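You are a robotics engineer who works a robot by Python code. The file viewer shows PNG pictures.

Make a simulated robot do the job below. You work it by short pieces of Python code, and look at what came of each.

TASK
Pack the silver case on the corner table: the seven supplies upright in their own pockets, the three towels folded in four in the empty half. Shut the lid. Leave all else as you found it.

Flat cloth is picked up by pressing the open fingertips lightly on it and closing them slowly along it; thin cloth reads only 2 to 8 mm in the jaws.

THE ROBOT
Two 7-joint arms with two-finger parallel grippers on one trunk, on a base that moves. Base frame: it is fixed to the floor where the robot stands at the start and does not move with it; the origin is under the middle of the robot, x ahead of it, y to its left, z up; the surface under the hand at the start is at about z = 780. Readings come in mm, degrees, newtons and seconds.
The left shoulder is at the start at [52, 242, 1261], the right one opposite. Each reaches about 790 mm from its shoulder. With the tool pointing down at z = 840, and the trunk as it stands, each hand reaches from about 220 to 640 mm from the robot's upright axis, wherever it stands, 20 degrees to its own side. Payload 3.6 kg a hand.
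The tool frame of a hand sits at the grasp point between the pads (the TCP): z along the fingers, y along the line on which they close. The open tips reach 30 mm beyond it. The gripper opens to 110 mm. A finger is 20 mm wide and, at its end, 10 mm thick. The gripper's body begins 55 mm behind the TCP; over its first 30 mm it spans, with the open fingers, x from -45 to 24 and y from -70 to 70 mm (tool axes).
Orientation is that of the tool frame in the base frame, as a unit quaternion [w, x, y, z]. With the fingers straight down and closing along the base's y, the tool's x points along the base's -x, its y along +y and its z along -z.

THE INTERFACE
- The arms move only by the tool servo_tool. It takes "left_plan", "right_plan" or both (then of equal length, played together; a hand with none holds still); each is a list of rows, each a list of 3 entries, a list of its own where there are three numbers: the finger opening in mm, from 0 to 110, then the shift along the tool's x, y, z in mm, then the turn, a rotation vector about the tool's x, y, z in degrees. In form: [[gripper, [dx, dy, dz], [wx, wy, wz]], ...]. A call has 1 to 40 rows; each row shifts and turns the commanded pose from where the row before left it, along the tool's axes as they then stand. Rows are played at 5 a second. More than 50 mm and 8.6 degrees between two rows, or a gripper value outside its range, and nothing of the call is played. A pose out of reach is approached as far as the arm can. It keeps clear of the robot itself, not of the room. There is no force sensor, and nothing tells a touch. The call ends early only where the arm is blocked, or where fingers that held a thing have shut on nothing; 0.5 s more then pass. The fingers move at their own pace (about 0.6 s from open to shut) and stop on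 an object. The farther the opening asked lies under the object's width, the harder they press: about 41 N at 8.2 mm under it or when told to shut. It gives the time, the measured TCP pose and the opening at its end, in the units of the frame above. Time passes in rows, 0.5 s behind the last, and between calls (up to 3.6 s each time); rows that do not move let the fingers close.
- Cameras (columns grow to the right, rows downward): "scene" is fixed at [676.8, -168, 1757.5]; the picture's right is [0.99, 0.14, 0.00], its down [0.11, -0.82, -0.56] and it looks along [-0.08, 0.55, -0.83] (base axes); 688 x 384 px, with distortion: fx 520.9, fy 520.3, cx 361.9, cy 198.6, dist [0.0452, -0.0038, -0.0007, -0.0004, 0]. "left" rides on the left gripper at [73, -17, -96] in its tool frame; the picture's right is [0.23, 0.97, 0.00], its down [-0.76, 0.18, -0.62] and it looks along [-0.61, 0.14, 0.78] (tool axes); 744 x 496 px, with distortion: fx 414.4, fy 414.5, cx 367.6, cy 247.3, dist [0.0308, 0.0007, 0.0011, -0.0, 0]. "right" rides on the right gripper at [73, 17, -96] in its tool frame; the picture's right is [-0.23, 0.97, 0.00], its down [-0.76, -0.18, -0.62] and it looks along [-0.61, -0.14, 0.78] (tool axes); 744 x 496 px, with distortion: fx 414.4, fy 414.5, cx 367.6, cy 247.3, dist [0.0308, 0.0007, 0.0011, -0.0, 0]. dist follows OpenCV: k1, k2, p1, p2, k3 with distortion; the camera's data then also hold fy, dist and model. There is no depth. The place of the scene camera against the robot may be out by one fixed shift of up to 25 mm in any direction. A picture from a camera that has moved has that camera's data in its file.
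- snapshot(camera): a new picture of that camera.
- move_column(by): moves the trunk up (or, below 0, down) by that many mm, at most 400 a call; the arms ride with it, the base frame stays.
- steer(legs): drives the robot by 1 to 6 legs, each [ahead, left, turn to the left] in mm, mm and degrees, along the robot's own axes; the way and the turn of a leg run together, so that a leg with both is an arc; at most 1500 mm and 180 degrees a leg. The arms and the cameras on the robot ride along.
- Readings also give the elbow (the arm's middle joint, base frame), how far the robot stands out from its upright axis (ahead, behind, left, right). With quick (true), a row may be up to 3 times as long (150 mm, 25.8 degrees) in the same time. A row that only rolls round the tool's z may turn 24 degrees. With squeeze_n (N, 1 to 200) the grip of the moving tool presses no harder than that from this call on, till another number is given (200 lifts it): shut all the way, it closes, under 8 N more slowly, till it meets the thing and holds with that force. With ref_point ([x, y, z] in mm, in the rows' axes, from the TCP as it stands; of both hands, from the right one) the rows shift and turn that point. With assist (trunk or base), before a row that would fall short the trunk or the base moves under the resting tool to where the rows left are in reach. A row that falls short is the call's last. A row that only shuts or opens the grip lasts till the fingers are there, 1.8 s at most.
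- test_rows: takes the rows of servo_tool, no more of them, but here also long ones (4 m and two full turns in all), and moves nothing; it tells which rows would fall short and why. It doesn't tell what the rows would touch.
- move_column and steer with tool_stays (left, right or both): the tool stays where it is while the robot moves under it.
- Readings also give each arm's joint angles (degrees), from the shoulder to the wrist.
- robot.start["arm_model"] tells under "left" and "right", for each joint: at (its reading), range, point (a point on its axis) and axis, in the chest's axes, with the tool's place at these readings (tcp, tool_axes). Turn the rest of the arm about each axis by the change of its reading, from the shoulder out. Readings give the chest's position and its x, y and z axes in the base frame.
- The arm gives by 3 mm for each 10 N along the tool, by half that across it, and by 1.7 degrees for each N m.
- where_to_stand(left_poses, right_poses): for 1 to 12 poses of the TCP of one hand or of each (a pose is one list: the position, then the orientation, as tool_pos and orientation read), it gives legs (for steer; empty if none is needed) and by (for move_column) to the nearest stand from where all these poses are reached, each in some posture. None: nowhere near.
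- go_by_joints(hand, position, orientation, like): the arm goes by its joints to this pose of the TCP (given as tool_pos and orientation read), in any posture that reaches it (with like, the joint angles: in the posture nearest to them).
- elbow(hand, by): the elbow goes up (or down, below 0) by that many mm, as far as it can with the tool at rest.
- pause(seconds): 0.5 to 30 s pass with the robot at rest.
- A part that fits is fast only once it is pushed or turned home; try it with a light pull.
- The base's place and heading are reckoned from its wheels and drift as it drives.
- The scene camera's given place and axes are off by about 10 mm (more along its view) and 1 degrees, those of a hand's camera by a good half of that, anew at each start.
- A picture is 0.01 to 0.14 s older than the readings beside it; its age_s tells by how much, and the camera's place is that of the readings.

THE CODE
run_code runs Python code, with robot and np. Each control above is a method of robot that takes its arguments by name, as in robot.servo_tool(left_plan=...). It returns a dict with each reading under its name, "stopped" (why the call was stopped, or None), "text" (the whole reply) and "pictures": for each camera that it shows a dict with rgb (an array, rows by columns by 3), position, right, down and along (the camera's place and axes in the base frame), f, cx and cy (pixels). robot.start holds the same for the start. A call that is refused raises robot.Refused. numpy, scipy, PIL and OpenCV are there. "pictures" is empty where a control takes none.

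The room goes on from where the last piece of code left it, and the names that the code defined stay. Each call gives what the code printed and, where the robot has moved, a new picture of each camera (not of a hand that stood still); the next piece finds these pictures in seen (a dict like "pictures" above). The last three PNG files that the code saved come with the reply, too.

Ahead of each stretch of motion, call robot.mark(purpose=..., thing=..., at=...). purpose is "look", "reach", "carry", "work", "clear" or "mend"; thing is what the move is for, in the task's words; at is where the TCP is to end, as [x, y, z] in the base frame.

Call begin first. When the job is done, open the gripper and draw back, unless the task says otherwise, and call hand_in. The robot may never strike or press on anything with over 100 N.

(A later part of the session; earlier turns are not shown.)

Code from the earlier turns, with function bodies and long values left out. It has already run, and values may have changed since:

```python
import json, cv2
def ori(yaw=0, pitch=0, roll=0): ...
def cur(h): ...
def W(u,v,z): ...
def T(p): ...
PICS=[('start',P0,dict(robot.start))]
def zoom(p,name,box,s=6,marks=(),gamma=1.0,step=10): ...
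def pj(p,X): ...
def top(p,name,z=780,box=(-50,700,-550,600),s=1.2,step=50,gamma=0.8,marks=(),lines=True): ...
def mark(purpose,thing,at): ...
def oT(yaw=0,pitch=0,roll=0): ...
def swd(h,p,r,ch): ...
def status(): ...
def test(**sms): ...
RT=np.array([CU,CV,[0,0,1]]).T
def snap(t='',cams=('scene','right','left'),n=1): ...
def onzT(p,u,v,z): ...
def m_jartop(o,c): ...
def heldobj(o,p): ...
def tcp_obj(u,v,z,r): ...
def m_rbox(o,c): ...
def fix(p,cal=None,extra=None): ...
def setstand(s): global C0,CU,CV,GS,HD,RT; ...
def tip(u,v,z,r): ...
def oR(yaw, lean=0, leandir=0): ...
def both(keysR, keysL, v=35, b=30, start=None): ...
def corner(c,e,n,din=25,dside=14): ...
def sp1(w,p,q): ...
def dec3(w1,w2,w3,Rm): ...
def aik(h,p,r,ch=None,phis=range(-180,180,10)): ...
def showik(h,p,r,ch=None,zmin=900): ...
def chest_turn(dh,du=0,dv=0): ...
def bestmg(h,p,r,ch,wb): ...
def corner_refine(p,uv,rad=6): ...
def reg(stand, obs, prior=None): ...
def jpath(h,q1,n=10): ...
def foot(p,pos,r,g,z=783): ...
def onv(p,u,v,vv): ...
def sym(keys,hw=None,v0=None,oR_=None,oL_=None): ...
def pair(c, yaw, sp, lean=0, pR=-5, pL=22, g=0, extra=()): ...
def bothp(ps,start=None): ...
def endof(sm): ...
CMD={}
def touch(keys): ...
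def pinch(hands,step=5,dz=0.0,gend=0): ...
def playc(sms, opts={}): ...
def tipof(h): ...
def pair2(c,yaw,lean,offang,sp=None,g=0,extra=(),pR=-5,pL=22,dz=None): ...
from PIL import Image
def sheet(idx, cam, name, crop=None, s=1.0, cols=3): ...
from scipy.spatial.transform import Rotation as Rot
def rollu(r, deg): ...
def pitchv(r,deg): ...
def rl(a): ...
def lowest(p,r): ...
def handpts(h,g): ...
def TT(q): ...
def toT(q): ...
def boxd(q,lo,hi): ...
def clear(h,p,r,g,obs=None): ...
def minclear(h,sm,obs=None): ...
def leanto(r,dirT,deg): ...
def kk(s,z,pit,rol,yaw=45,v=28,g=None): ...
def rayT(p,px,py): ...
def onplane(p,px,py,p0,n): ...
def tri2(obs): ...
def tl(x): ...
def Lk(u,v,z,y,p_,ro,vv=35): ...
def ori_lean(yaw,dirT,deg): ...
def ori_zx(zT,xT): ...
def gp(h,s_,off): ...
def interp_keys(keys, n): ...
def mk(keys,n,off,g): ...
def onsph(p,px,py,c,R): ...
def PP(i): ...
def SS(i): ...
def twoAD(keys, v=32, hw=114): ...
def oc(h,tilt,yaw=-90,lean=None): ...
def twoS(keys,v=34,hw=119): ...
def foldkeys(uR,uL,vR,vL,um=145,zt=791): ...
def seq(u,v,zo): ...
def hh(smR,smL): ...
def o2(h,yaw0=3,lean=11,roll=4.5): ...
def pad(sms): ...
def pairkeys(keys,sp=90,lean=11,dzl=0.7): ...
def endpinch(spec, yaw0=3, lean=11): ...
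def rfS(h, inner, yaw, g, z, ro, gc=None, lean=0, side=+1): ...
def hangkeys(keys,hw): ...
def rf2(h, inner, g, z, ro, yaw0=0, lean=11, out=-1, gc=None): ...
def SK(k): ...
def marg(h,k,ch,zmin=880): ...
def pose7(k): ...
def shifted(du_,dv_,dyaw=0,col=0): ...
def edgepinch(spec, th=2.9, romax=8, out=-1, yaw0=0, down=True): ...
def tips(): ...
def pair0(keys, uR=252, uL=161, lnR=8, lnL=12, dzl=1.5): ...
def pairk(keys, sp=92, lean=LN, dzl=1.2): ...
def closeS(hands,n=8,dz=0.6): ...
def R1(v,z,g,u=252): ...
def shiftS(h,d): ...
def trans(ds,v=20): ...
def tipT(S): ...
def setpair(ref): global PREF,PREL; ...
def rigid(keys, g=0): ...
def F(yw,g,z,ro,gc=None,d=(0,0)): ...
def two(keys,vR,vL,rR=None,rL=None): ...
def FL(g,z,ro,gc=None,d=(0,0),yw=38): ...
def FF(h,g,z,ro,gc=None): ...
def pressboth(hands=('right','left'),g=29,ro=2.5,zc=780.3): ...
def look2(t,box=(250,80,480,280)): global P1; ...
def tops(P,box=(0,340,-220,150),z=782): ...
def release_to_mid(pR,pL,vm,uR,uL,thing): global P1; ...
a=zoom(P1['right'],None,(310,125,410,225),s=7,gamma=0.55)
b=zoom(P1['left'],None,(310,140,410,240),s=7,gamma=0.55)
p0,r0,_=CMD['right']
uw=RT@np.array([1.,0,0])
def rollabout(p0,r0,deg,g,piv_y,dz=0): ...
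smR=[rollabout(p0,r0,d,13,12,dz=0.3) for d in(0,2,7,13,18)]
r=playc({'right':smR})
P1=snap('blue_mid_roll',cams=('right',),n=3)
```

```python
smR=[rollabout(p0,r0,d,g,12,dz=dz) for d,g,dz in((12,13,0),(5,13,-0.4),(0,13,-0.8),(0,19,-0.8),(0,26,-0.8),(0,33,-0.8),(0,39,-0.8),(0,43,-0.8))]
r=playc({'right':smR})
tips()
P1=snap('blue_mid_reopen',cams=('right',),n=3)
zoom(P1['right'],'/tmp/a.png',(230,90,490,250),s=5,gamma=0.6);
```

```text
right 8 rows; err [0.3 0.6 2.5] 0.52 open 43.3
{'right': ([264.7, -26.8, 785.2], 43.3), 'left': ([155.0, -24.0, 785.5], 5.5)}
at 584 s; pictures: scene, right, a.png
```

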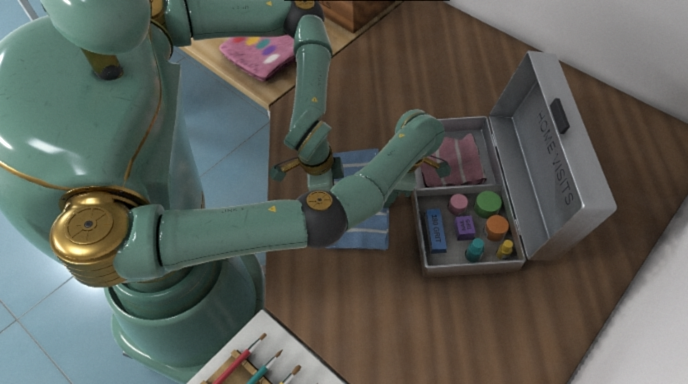

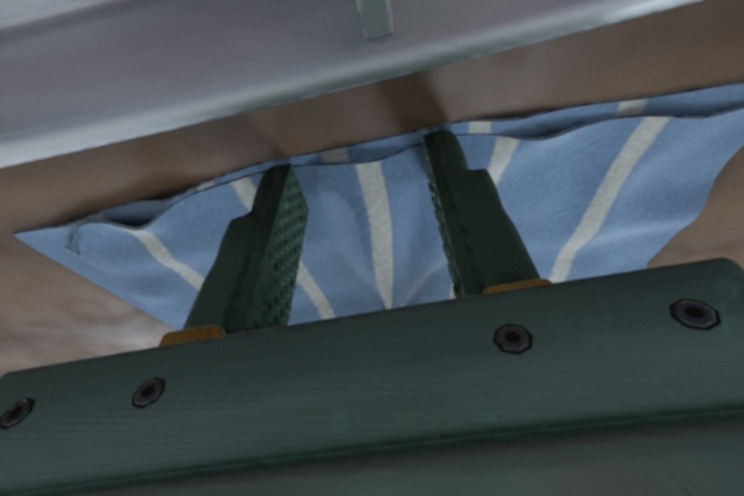

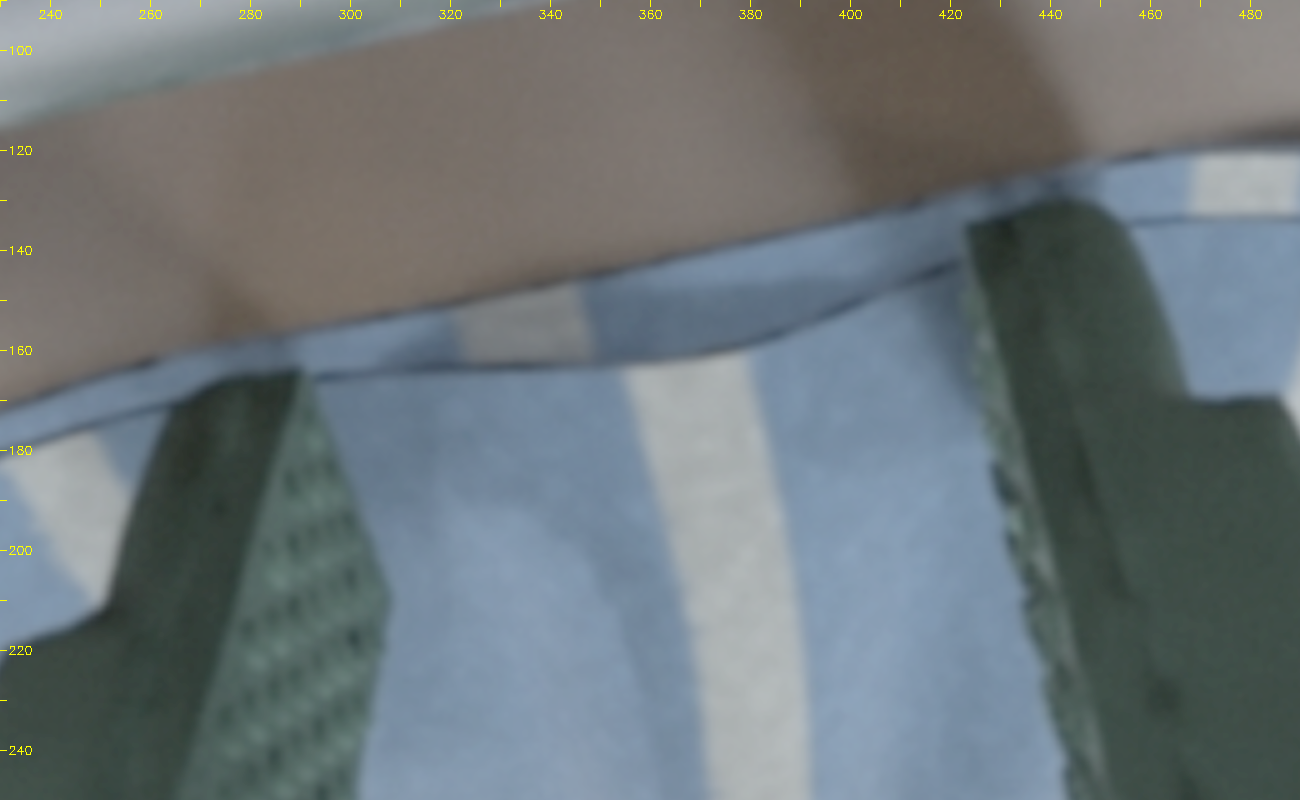

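```python
mark('mend','blue towel',tip(264.3,-35.3,782.7,r0))
S=lambda v,z,g:(tip(264.5,v,z,r0),r0,g)
smR=[S(-27,786.5,43),S(-28,790,43),S(-32,791,39),S(-35.3,790,39),S(-35.3,786,39),S(-35.3,782.7,39),S(-35.3,782.7,39),S(-35.3,782.7,34),S(-35.3,782.7,29),S(-35.3,782.7,24),S(-35.3,782.7,19)]
r=playc({'right':smR})
tips()
P1=snap('blue_mid_half2',cams=('right',),n=3)
zoom(P1['right'],'/tmp/a.png',(270,100,450,240),s=6,gamma=0.6);
```

```text
right 11 rows; err [0.4 0.8 2.8] 0.41 open 17.9
{'right': ([265.1, -34.6, 785.5], 17.9), 'left': ([155.0, -23.9, 785.5], 5.5)}
at 587 s; pictures: scene, right, a.png
```

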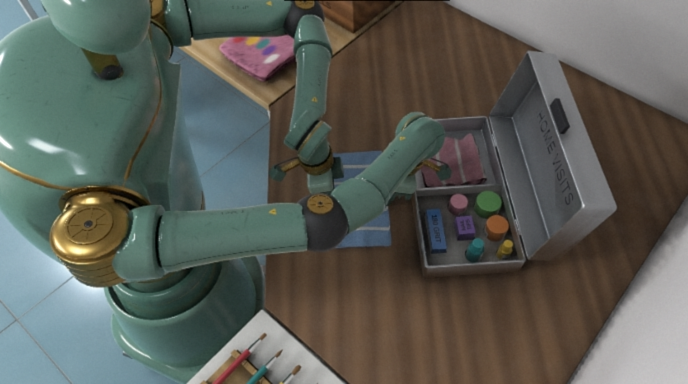

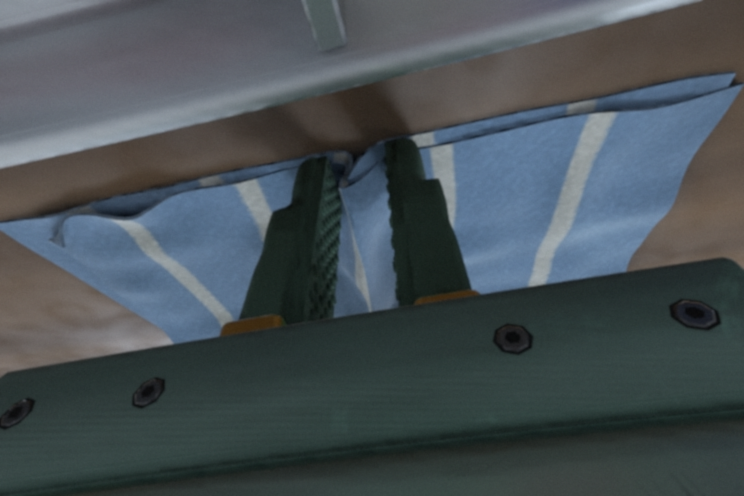

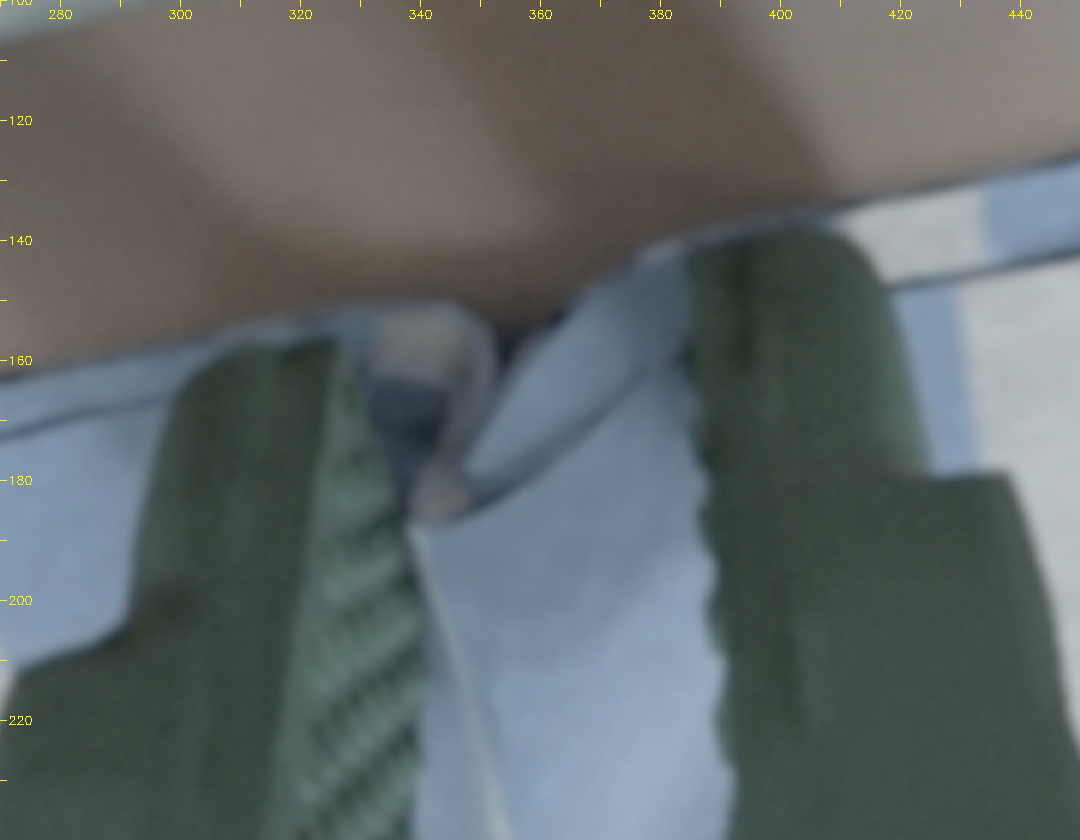

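```python
smR=[S(-35.3,782.7,14),S(-35.3,782.9,10),S(-35.3,783.1,5),S(-35.3,783.3,0),S(-35.3,783.5,0),S(-35.3,783.5,0)]
r=playc({'right':smR})
tips()
P1=snap('blue_mid_shut3',cams=('right',),n=3)
zoom(P1['right'],'/tmp/a.png',(270,100,450,240),s=6,gamma=0.6);
```

```text
right 6 rows; err [0.2 0.8 1.8] 0.25 open 3.5
{'right': ([264.8, -34.4, 785.3], 3.5), 'left': ([155.0, -23.9, 785.5], 5.5)}
at 589 s; pictures: scene, right, a.png
```

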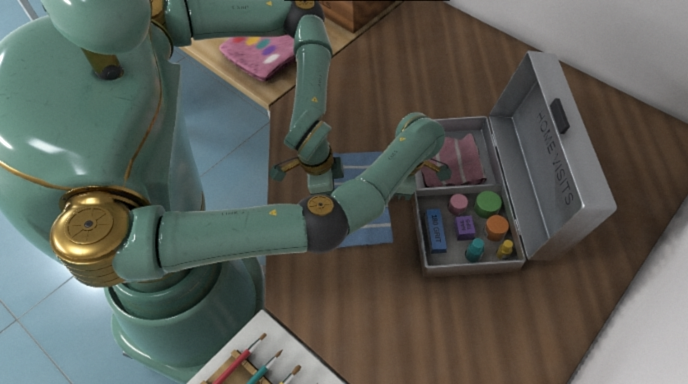

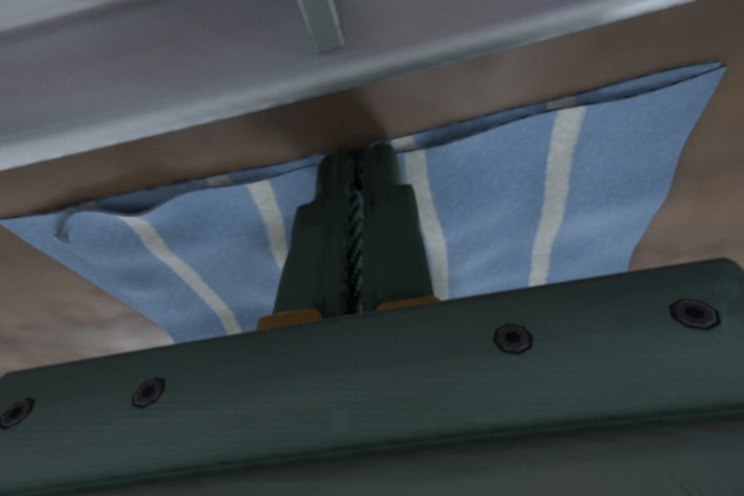

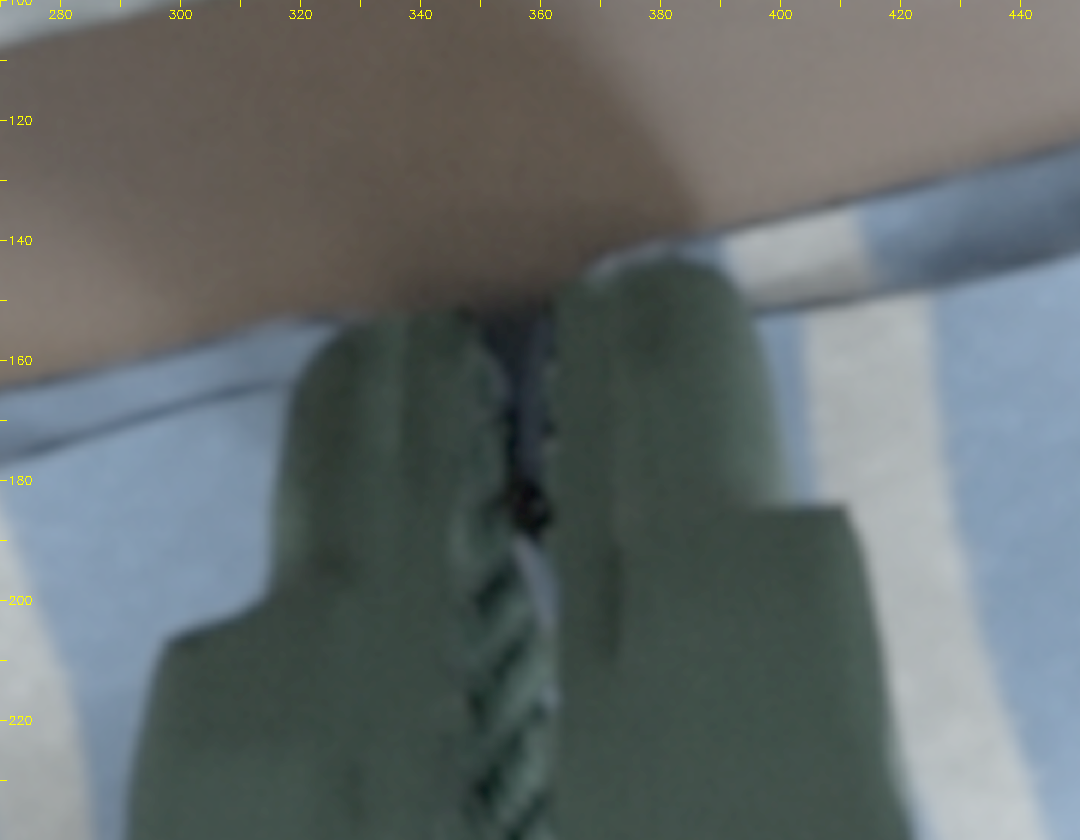

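```python
tR=tipT(CMD['right']); tL=tipT(CMD['left']); d=tR-tL; ang=np.degrees(np.arctan2(d[1],d[0])); print(tR,tL,ang,np.linalg.norm(d[:2]))
oR=oT(-180+ang,5,0); oL=oT(ang,5,0)
kR=[((tR[0],tR[1],tR[2]+40),CMD['right'][1],0,16),((tR[0]-1.5,tR[1],930),oR,0,20)]
kL=[((tL[0],tL[1],tR[2]+40),CMD['left'][1],0,16),((tL[0],tL[1],930),oL,0,20)]
sm=both(kR,kL,start=CMD)
print(hh(sm['right'],sm['left']), minclear('right',sm['right']))
r=test(**sm); print(r['text'][:200])
if 'every row' in r['text']:
    mark('work','blue towel',sm['right'][-1][0])
    playc(sm); tips()
    look2('blue_mid_hang',box=(150,40,560,400))
```

```text
[264.5 -35.3 783.5] [156.  -24.  784.8] -5.945774711690166 109.08684613646142
[60, 60, 60, 57, 52, 48, 43, 38, 34, 33] {'front': (38, 0), 'left': (113, 0), 'back': (135, 0), 'div': (40, 0), 'sup': (40, 0), 'tall': (91, 0), 'lid': (140, 0), 'table': (6, 0)}
10 rows; test: every row is in reach
every row is in reach
right 10 rows; err [-0.2  0.3  0.1] 0.33 open 3.5
left 10 rows; err [-0.8  0.  -1.7] 0.07 open 5.5
{'right': ([262.7, -34.8, 930.1], 3.5), 'left': ([155.2, -24.0, 928.3], 5.5)}
at 592 s; pictures: scene, right, left
```

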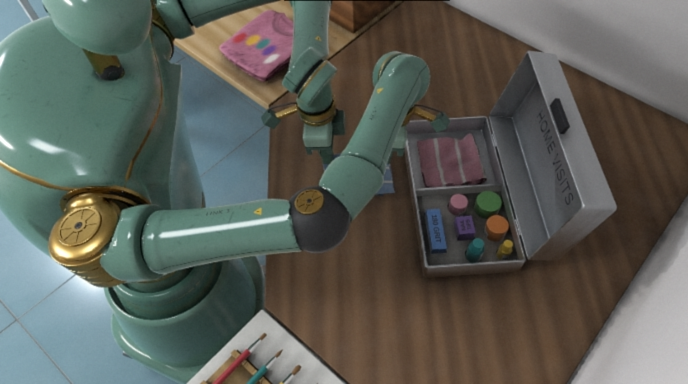

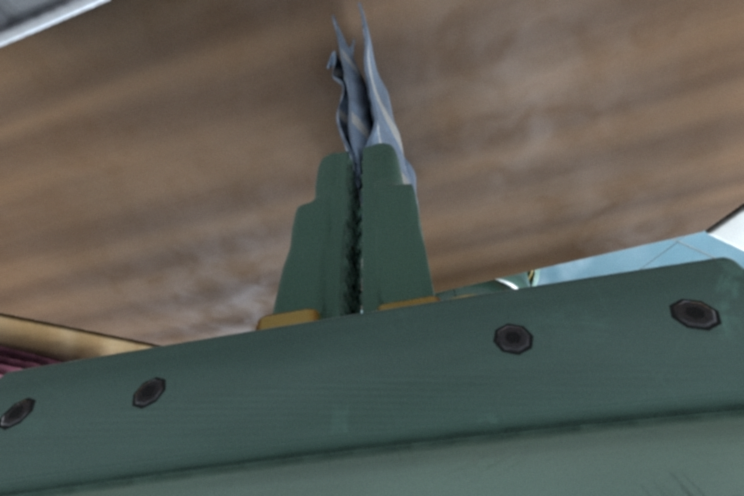

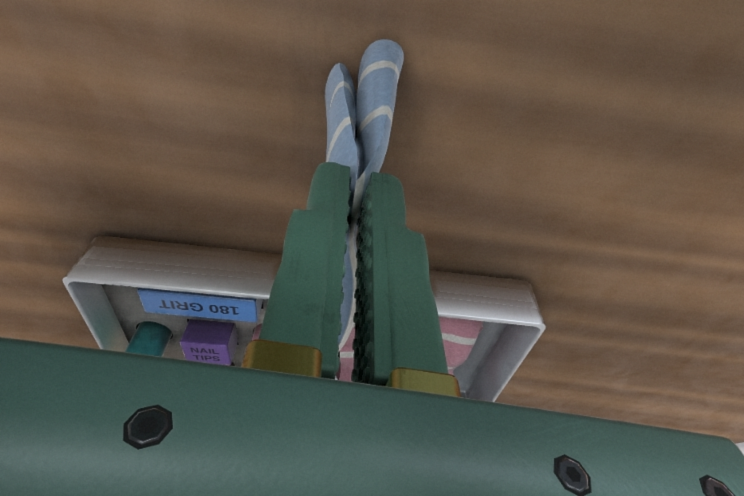

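```python
P1=snap('blue_mid_hang2',cams=('right',),n=4)
zoom(P1['right'],'/tmp/c.png',(290,0,440,200),s=5,gamma=0.7)
c0=(tipT(CMD['right'])+tipT(CMD['left']))/2; setpair(c0); print(c0)
TH=-90-ang
keys=[(232,15,932,-45,0),(250,47,924,TH,4,26),(330,47,914,TH,12,20),(385,47,872,TH,22,18),(425,47,843,TH,29,14)]
sm=both(*rigid(keys),start=CMD)
print(hh(sm['right'],sm['left']));print(minclear('right',sm['right']));print(minclear('left',sm['left']))
print(test(**sm)['text'][:300])
S1={h:sm[h][-1] for h in sm}
sm2=both(*rigid([(476,47,821,TH,38,12)]),start=S1)
print(hh(sm2['right'],sm2['left']));print(minclear('right',sm2['right']));print(minclear('left',sm2['left']))
S2={h:sm2[h][-1] for h in sm}
sm3=both(*rigid([(482,47,826,TH,38,5,0,24),(486,47,846,TH,38,10,8,26),(440,52,908,TH,30,26,30,28),(400,60,935,TH,22,26,30,28)]),start=S2)
print(hh(sm3['right'],sm3['left']));print(minclear('right',sm3['right']));print(minclear('left',sm3['left']))
```

```text
[209.5 -29.7 930. ]
[32, 30, 27, 25, 24, 26, 28, 29, 27, 26, 27, 28, 30, 31, 33, 33, 33, 33, 33, 33, 33, 33, 33, 33, 33]
{'front': (52, 24), 'left': (125, 24), 'back': (88, 24), 'div': (28, 24), 'sup': (34, 24), 'tall': (100, 24), 'lid': (95, 24), 'table': (56, 24)}
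{'front': (52, 24), 'left': (31, 24), 'back': (88, 24), 'div': (122, 24), 'sup': (127, 24), 'tall': (239, 24), 'lid': (95, 24), 'table': (56, 24)}
25 rows; test: every row is in reach
every row is in reach
[33, 33, 33, 33, 33, 33]
{'front': (34, 3), 'left': (112, 5), 'back': (37, 5), 'div': (20, 5), 'sup': (18, 5), 'tall': (62, 5), 'lid': (43, 5), 'table': (33, 5)}
{'front': (34, 3), 'left': (17, 5), 'back': (37, 5), 'div': (107, 5), 'sup': (115, 5), 'tall': (229, 5), 'lid': (43, 5), 'table': (33, 5)}
[33, 33, 33, 33, 33, 33, 33, 33, 33, 33]
{'front': (42, 0), 'left': (112, 0), 'back': (22, 1), 'div': (21, 0), 'sup': (20, 0), 'tall': (62, 0), 'lid': (29, 1), 'table': (31, 0)}
{'front': (42, 0), 'left': (19, 0), 'back': (22, 1), 'div': (108, 0), 'sup': (115, 0), 'tall': (229, 0), 'lid': (29, 1), 'table': (31, 0)}
at 593 s; pictures: scene, c.png
```

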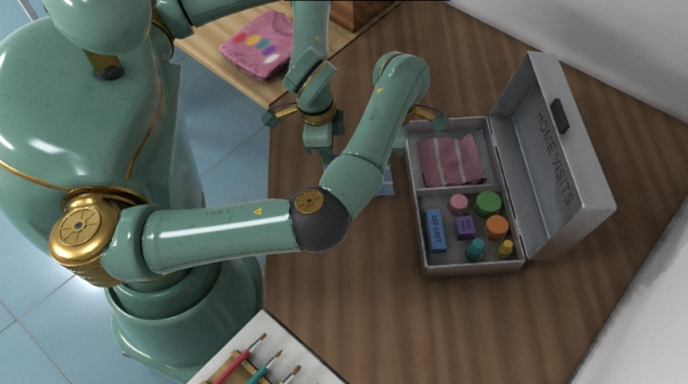

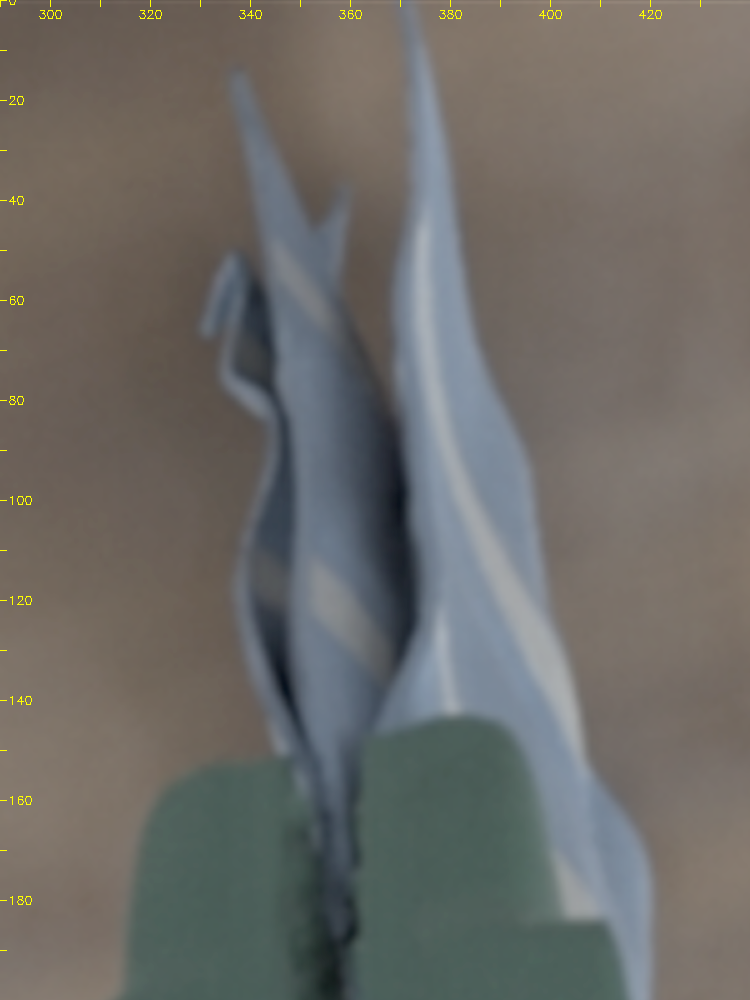

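```python
mark('carry','blue towel',sm2['right'][-1][0])
playc(sm); tips()
```

```text
right 25 rows; err [ 0.7  0.4 -0.3] 0.12 open 3.1
left 25 rows; err [-0.6 -0.2 -1.9] 0.34 open 5.1
{'right': ([425.6, -6.5, 842.6], 3.1), 'left': ([424.4, 100.6, 841.1], 5.1)}
at 599 s; pictures: scene, right, left
```

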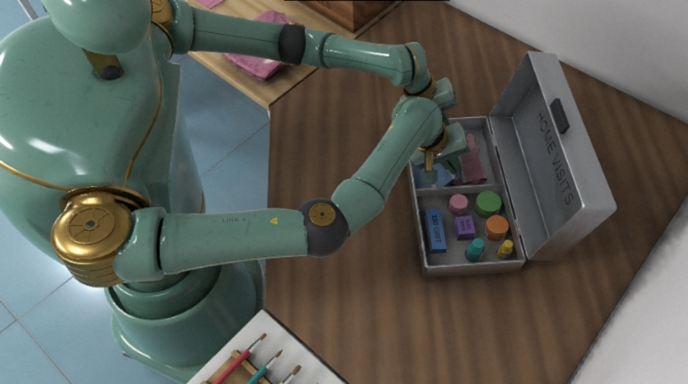

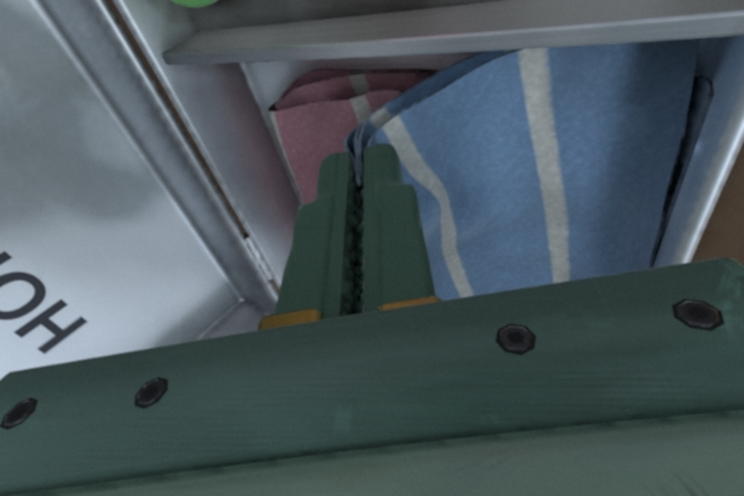

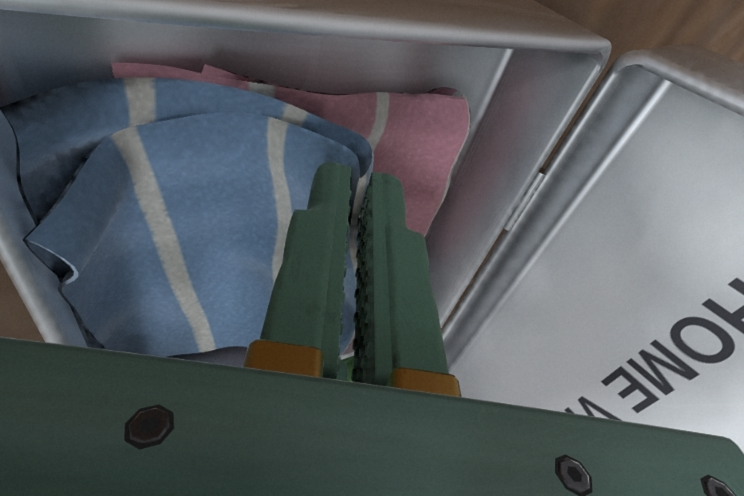

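```python
snap('comb1_blue')
sm2=both(*rigid([(476,47,821,TH,38,12)]),start=CMD)
playc(sm2); tips(); P1=snap('comb2_blue',n=2)
zoom(P1['scene'],'/tmp/a.png',(390,90,540,220),s=6);
```

```text
right 6 rows; err [ 0.3  0.4 -0.6] 0.13 open 3.1
left 6 rows; err [-0.6 -0.1 -1.3] 0.2 open 5.1
{'right': ([476.3, -6.3, 820.4], 3.1), 'left': ([475.4, 100.8, 819.7], 5.1)}
at 601 s; pictures: scene, right, left, a.png
```

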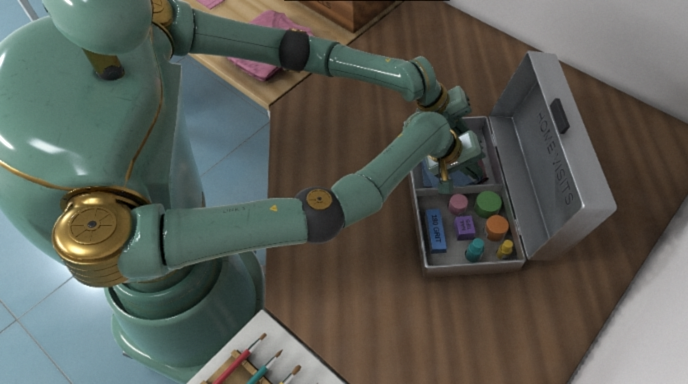

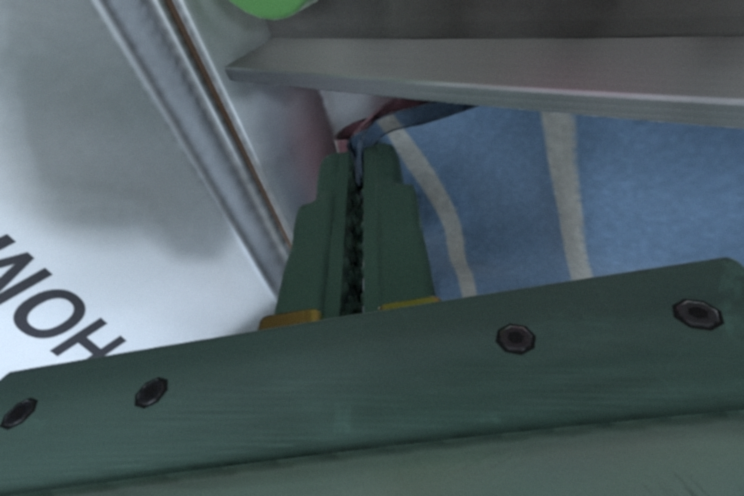

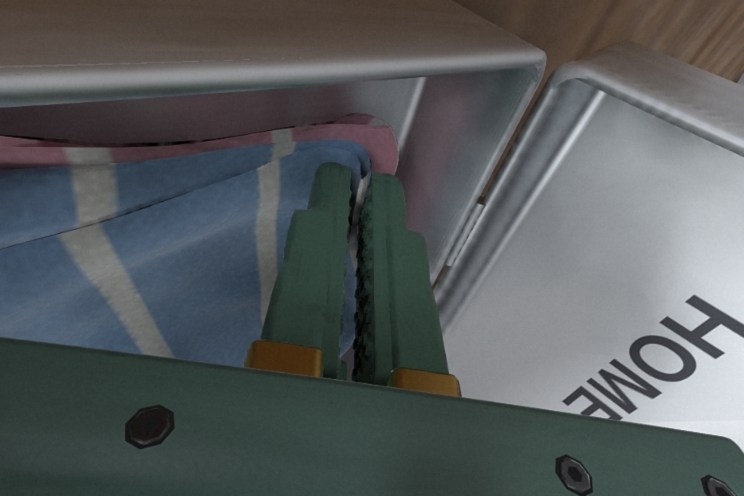

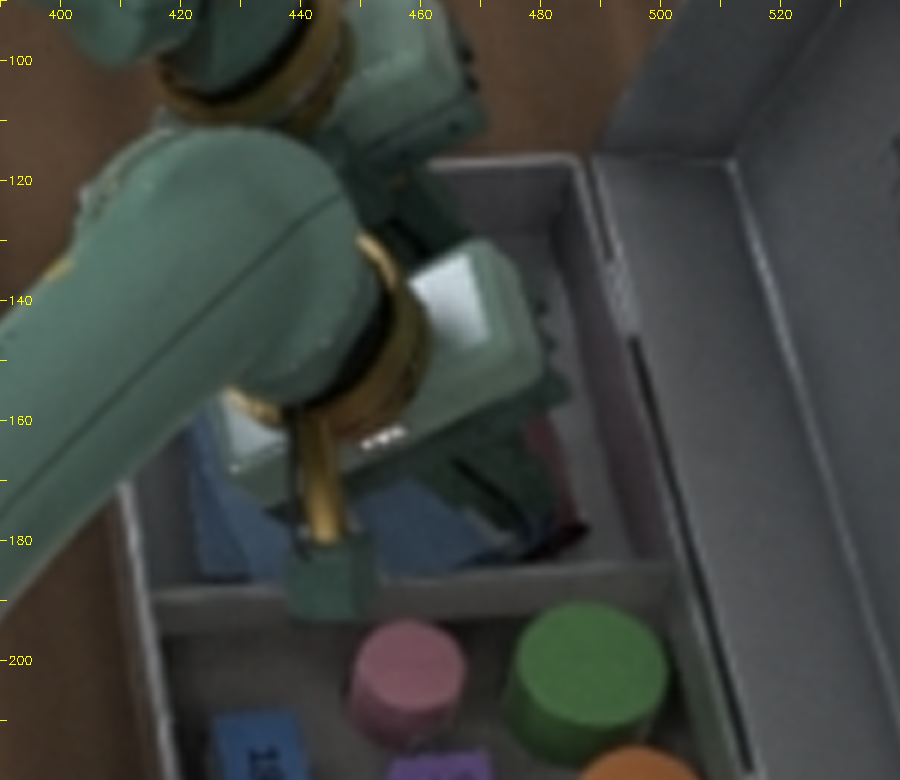

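```python
sm3=both(*rigid([(484,47,826,TH,38,5,0,24),(487,47,848,TH,38,10,8,26),(440,52,912,TH,30,26,30,28),(400,60,940,TH,22,26,30,28)]),start=CMD)
print(minclear('right',sm3['right']),minclear('left',sm3['left']))
mark('clear','blue towel',sm3['right'][-1][0])
playc(sm3); tips(); P1=snap('blue_in',n=2)
zoom(P1['scene'],'/tmp/a.png',(390,90,540,220),s=6);
```

```text
{'front': (42, 0), 'left': (112, 0), 'back': (21, 1), 'div': (21, 1), 'sup': (19, 0), 'tall': (62, 1), 'lid': (28, 2), 'table': (30, 1)} {'front': (42, 0), 'left': (19, 0), 'back': (21, 1), 'div': (108, 0), 'sup': (115, 0), 'tall': (229, 0), 'lid': (27, 1), 'table': (30, 1)}
right 11 rows; err [-0.1 -0.2  0.3] 0.4 open 26.1
left 11 rows; err [-0.7 -0.4 -1.1] 0.15 open 26.1
{'right': ([399.8, 6.2, 940.3], 26.1), 'left': ([399.3, 113.4, 938.9], 26.1)}
at 603 s; pictures: scene, right, left, a.png
```

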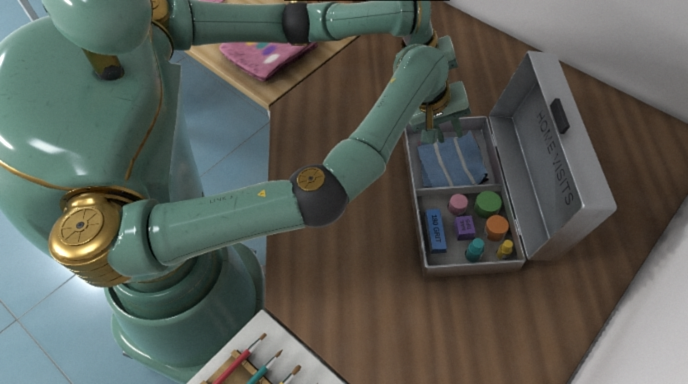

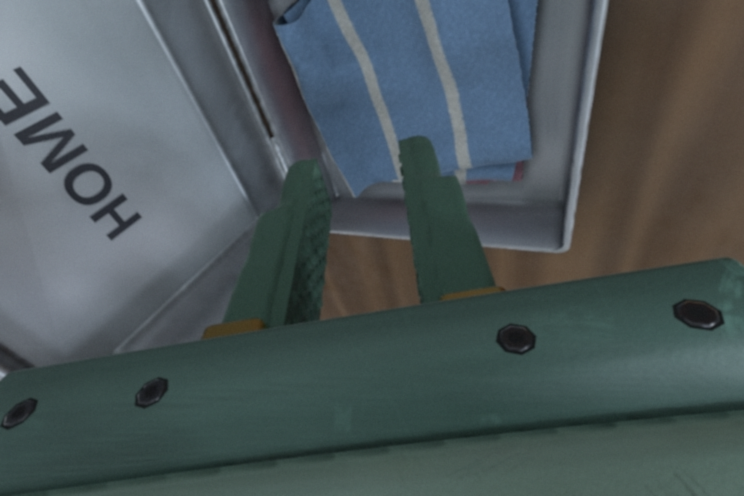

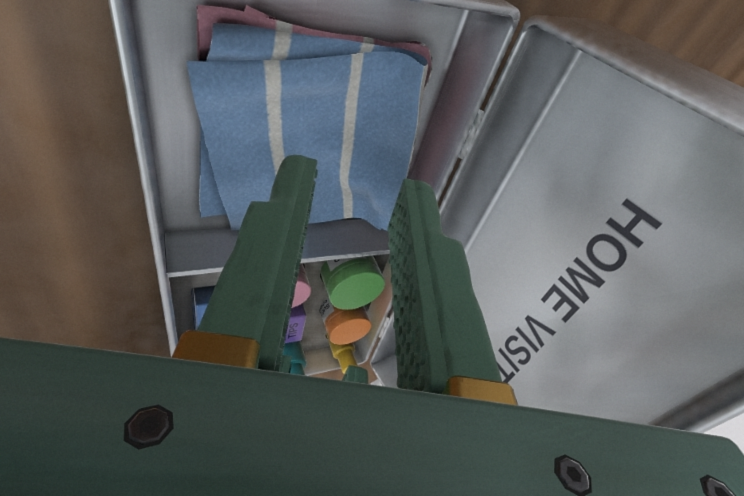

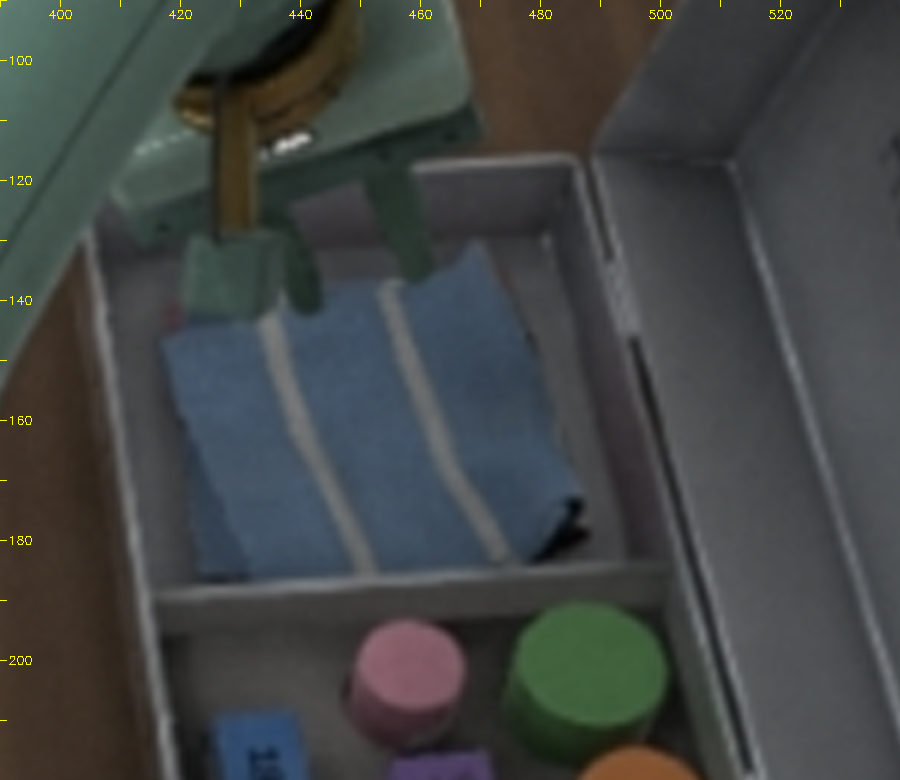

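```python
def getp(t,c):
    for tt,PP,s in PICS[::-1]:
        if tt==t and c in PP: return PP[c]
a=getp('corner_hang3','left'); b=getp('blue_look','left')
Image.fromarray(cv2.resize(a['rgb'],None,fx=1.8,fy=1.8,interpolation=cv2.INTER_CUBIC)).save('/tmp/a.png')
Image.fromarray(cv2.resize(b['rgb'],None,fx=1.8,fy=1.8,interpolation=cv2.INTER_CUBIC)).save('/tmp/b.png')
print([t for t,_,_ in PICS])
print(a.keys(), a.get('stand'), b.get('stand'))
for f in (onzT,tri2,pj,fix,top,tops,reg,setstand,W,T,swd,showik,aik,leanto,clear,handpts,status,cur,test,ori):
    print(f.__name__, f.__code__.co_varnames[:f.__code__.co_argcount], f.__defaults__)
```

```text
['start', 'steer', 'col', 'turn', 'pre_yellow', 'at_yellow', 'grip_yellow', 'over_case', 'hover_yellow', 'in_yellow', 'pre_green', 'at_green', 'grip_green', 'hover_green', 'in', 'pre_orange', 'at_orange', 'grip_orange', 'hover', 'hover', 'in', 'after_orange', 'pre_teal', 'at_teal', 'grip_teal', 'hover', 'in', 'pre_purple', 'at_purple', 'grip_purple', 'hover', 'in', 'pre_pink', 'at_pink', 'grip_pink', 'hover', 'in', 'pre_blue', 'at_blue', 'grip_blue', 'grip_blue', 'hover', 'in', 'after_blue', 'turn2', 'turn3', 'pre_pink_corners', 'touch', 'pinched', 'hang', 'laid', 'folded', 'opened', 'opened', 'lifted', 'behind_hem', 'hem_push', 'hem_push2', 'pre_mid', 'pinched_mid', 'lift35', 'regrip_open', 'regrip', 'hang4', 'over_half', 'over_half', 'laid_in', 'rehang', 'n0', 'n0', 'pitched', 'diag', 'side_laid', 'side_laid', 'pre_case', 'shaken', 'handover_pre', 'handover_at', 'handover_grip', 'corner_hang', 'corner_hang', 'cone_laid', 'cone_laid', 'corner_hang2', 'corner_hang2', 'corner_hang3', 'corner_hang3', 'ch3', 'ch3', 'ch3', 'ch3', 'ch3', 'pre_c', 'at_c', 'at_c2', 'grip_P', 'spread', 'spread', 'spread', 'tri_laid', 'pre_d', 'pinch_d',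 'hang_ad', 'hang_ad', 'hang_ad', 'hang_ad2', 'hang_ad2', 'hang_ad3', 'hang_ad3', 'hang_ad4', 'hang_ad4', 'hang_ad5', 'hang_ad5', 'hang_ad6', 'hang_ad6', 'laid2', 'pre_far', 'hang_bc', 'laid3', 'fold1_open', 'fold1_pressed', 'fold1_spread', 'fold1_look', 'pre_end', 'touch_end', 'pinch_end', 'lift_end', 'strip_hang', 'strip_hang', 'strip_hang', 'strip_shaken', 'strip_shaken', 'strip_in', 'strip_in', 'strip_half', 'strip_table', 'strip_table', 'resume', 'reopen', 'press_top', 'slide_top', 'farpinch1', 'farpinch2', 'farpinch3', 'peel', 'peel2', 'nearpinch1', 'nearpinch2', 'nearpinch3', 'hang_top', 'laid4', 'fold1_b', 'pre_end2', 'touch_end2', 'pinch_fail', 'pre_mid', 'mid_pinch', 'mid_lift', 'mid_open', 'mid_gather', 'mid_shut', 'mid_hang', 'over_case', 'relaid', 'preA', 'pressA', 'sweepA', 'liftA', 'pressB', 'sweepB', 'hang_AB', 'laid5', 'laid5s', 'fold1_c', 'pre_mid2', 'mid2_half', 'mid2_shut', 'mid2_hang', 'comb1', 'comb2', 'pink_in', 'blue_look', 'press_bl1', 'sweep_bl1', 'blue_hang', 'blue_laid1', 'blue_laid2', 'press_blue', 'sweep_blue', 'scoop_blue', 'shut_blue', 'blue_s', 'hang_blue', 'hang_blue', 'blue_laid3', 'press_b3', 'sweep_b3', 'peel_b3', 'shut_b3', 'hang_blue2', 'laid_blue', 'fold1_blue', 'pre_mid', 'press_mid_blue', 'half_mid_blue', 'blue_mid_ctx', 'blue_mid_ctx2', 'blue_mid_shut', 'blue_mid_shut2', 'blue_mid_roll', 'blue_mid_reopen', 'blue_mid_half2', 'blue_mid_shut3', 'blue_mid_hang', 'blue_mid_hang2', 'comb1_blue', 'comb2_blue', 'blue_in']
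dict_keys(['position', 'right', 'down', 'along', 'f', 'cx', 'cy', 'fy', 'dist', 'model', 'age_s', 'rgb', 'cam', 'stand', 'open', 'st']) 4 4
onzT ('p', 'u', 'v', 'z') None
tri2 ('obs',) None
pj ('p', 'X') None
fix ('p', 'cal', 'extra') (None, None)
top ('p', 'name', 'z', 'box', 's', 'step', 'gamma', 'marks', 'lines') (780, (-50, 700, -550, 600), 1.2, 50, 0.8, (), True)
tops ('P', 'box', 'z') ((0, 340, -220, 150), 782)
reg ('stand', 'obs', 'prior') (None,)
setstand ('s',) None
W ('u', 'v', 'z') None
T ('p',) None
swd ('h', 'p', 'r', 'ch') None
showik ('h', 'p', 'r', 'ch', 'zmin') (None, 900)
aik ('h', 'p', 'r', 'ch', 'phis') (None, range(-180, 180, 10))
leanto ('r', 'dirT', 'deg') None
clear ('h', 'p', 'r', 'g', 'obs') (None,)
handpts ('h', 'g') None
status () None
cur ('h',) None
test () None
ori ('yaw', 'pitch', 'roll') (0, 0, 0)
at 603 s; pictures: a.png, b.png
```

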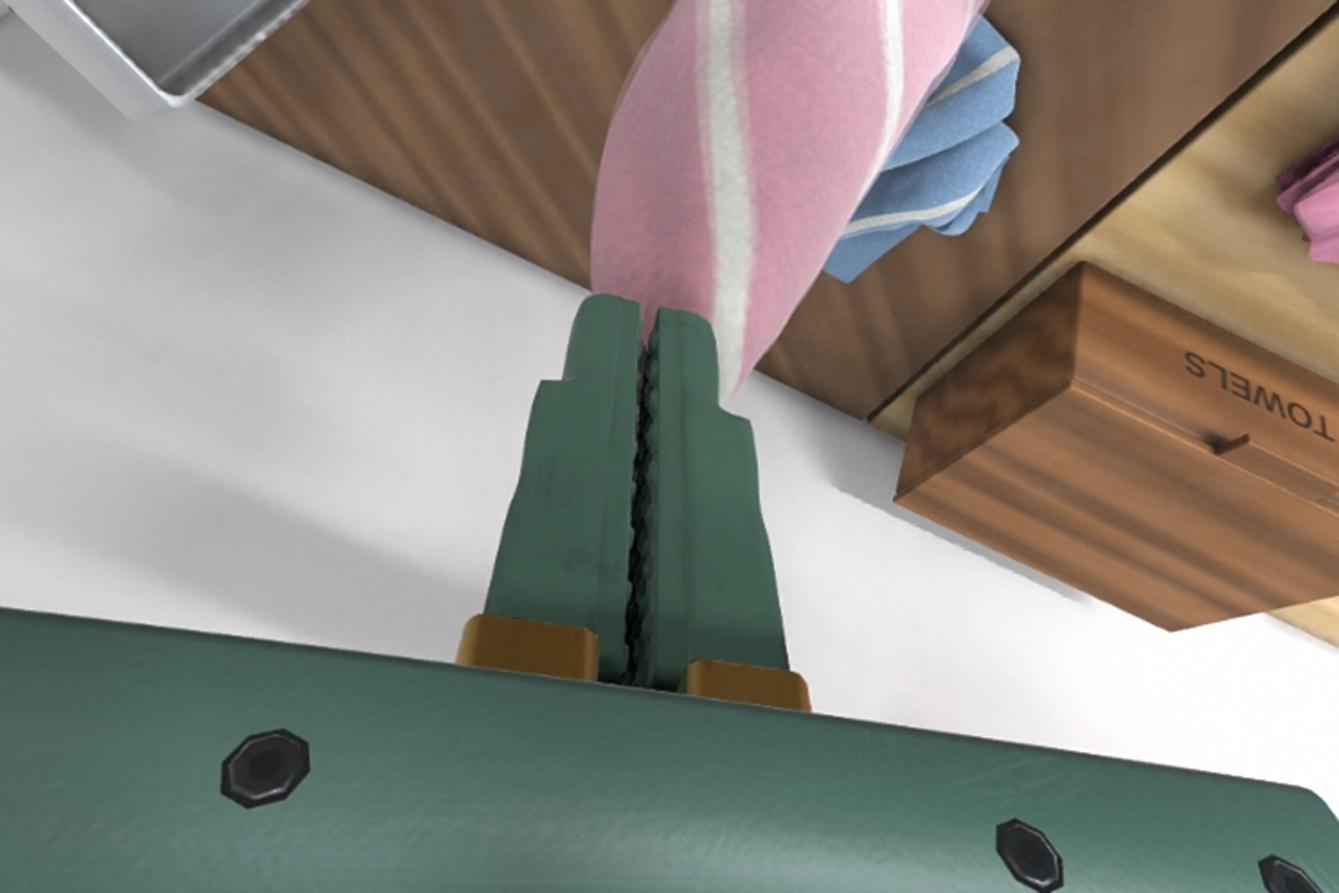

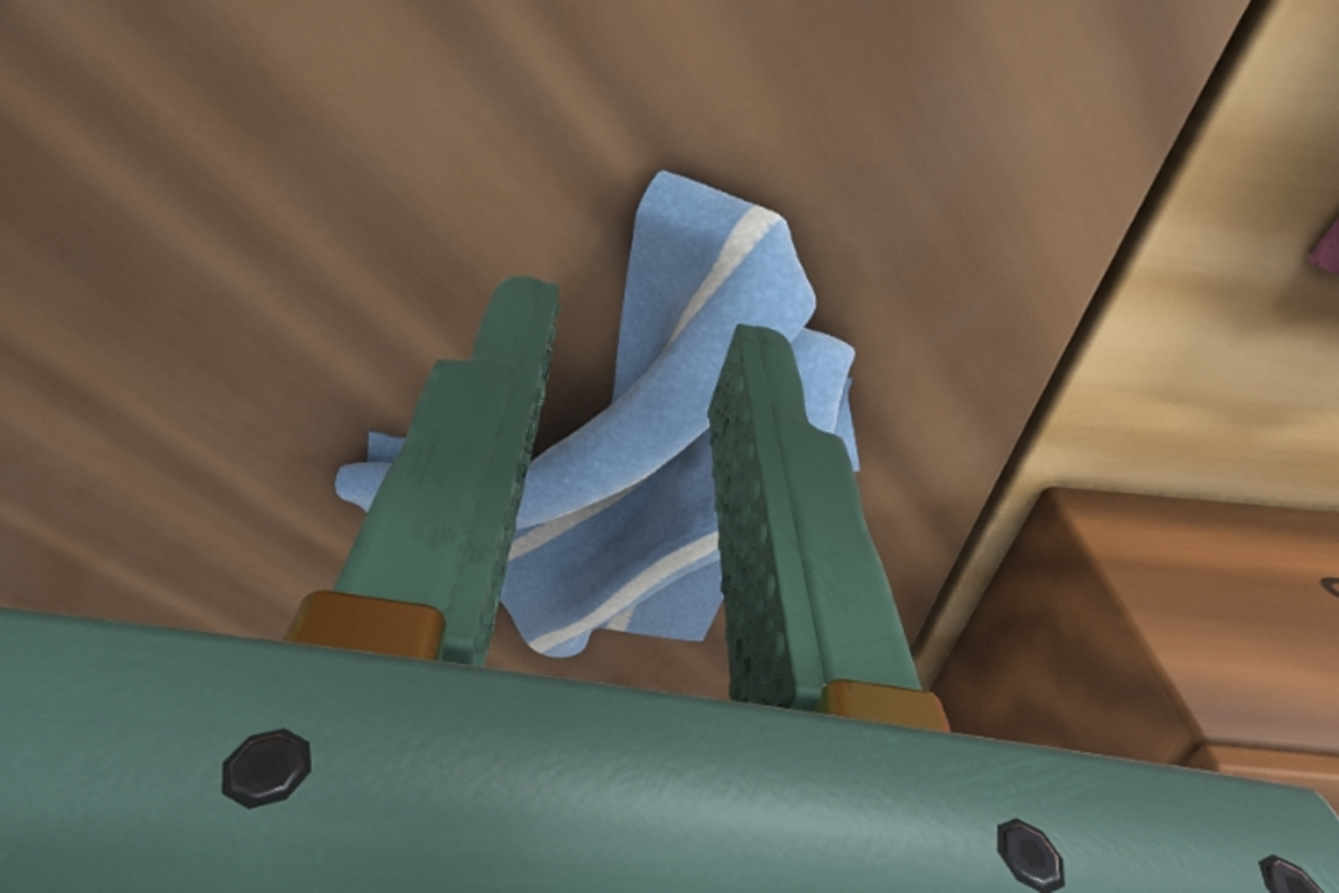

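```python
e1=np.array([-0.7071,0.7071,0]); e2=np.array([0.7071,0.7071,0]); B0=np.array([232,515,781.])
ctr=B0+155*e1+20*e2+[0,0,130]
cands=[]
for i,(t,PP,s) in enumerate(PICS):
    for c,p in PP.items():
        if c=='scene': continue
        q=fix(p)
        X=W(*ctr); d=X-np.array(q['position']); 
        if d@np.array(q['along'])<=0.3*np.linalg.norm(d): continue
        px=np.ravel(pj(q,X))
        if -40<px[0]<784 and -40<px[1]<380:
            cands.append((i,t,c,np.round(px),round(np.linalg.norm(d)),p['stand']))
for c in cands: print(c)
```

```text
(1, 'steer', 'left', array([569., 259.]), 410, 1)
(76, 'handover_pre', 'right', array([747.,  -2.]), 755, 4)
(77, 'handover_at', 'right', array([747.,  -2.]), 755, 4)
(78, 'handover_grip', 'right', array([747.,  -2.]), 755, 4)
(85, 'corner_hang3', 'left', array([702., 287.]), 633, 4)
(86, 'corner_hang3', 'left', array([702., 287.]), 633, 4)
(87, 'ch3', 'left', array([702., 287.]), 633, 4)
(88, 'ch3', 'left', array([702., 287.]), 633, 4)
(89, 'ch3', 'left', array([702., 287.]), 633, 4)
(90, 'ch3', 'left', array([702., 287.]), 633, 4)
(91, 'ch3', 'left', array([702., 287.]), 633, 4)
(92, 'pre_c', 'left', array([702., 287.]), 633, 4)
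(93, 'at_c', 'right', array([149.,  53.]), 565, 4)
(93, 'at_c', 'left', array([702., 287.]), 633, 4)
(94, 'at_c2', 'right', array([116.,  42.]), 542, 4)
(95, 'grip_P', 'right', array([120.,  52.]), 543, 4)
at 603 s; pictures: none, as the robot has not moved
```

```python
ims=[PICS[1][1]['left']['rgb'],PICS[93][1]['right']['rgb'],PICS[94][1]['right']['rgb'],PICS[76][1]['right']['rgb']]
Image.fromarray(np.vstack([np.hstack(ims[:2]),np.hstack(ims[2:])])).save('/tmp/a.png')
ims=[PICS[0][1]['scene']['rgb'],PICS[1][1]['scene']['rgb'],PICS[2][1]['scene']['rgb'],PICS[-1][1]['scene']['rgb']]
Image.fromarray(np.vstack([np.hstack(ims[:2]),np.hstack(ims[2:])])).save('/tmp/b.png')
print(PICS[2][1].keys())
```

```text
dict_keys(['scene', 'right', 'left'])
at 603 s; pictures: a.png, b.png
```

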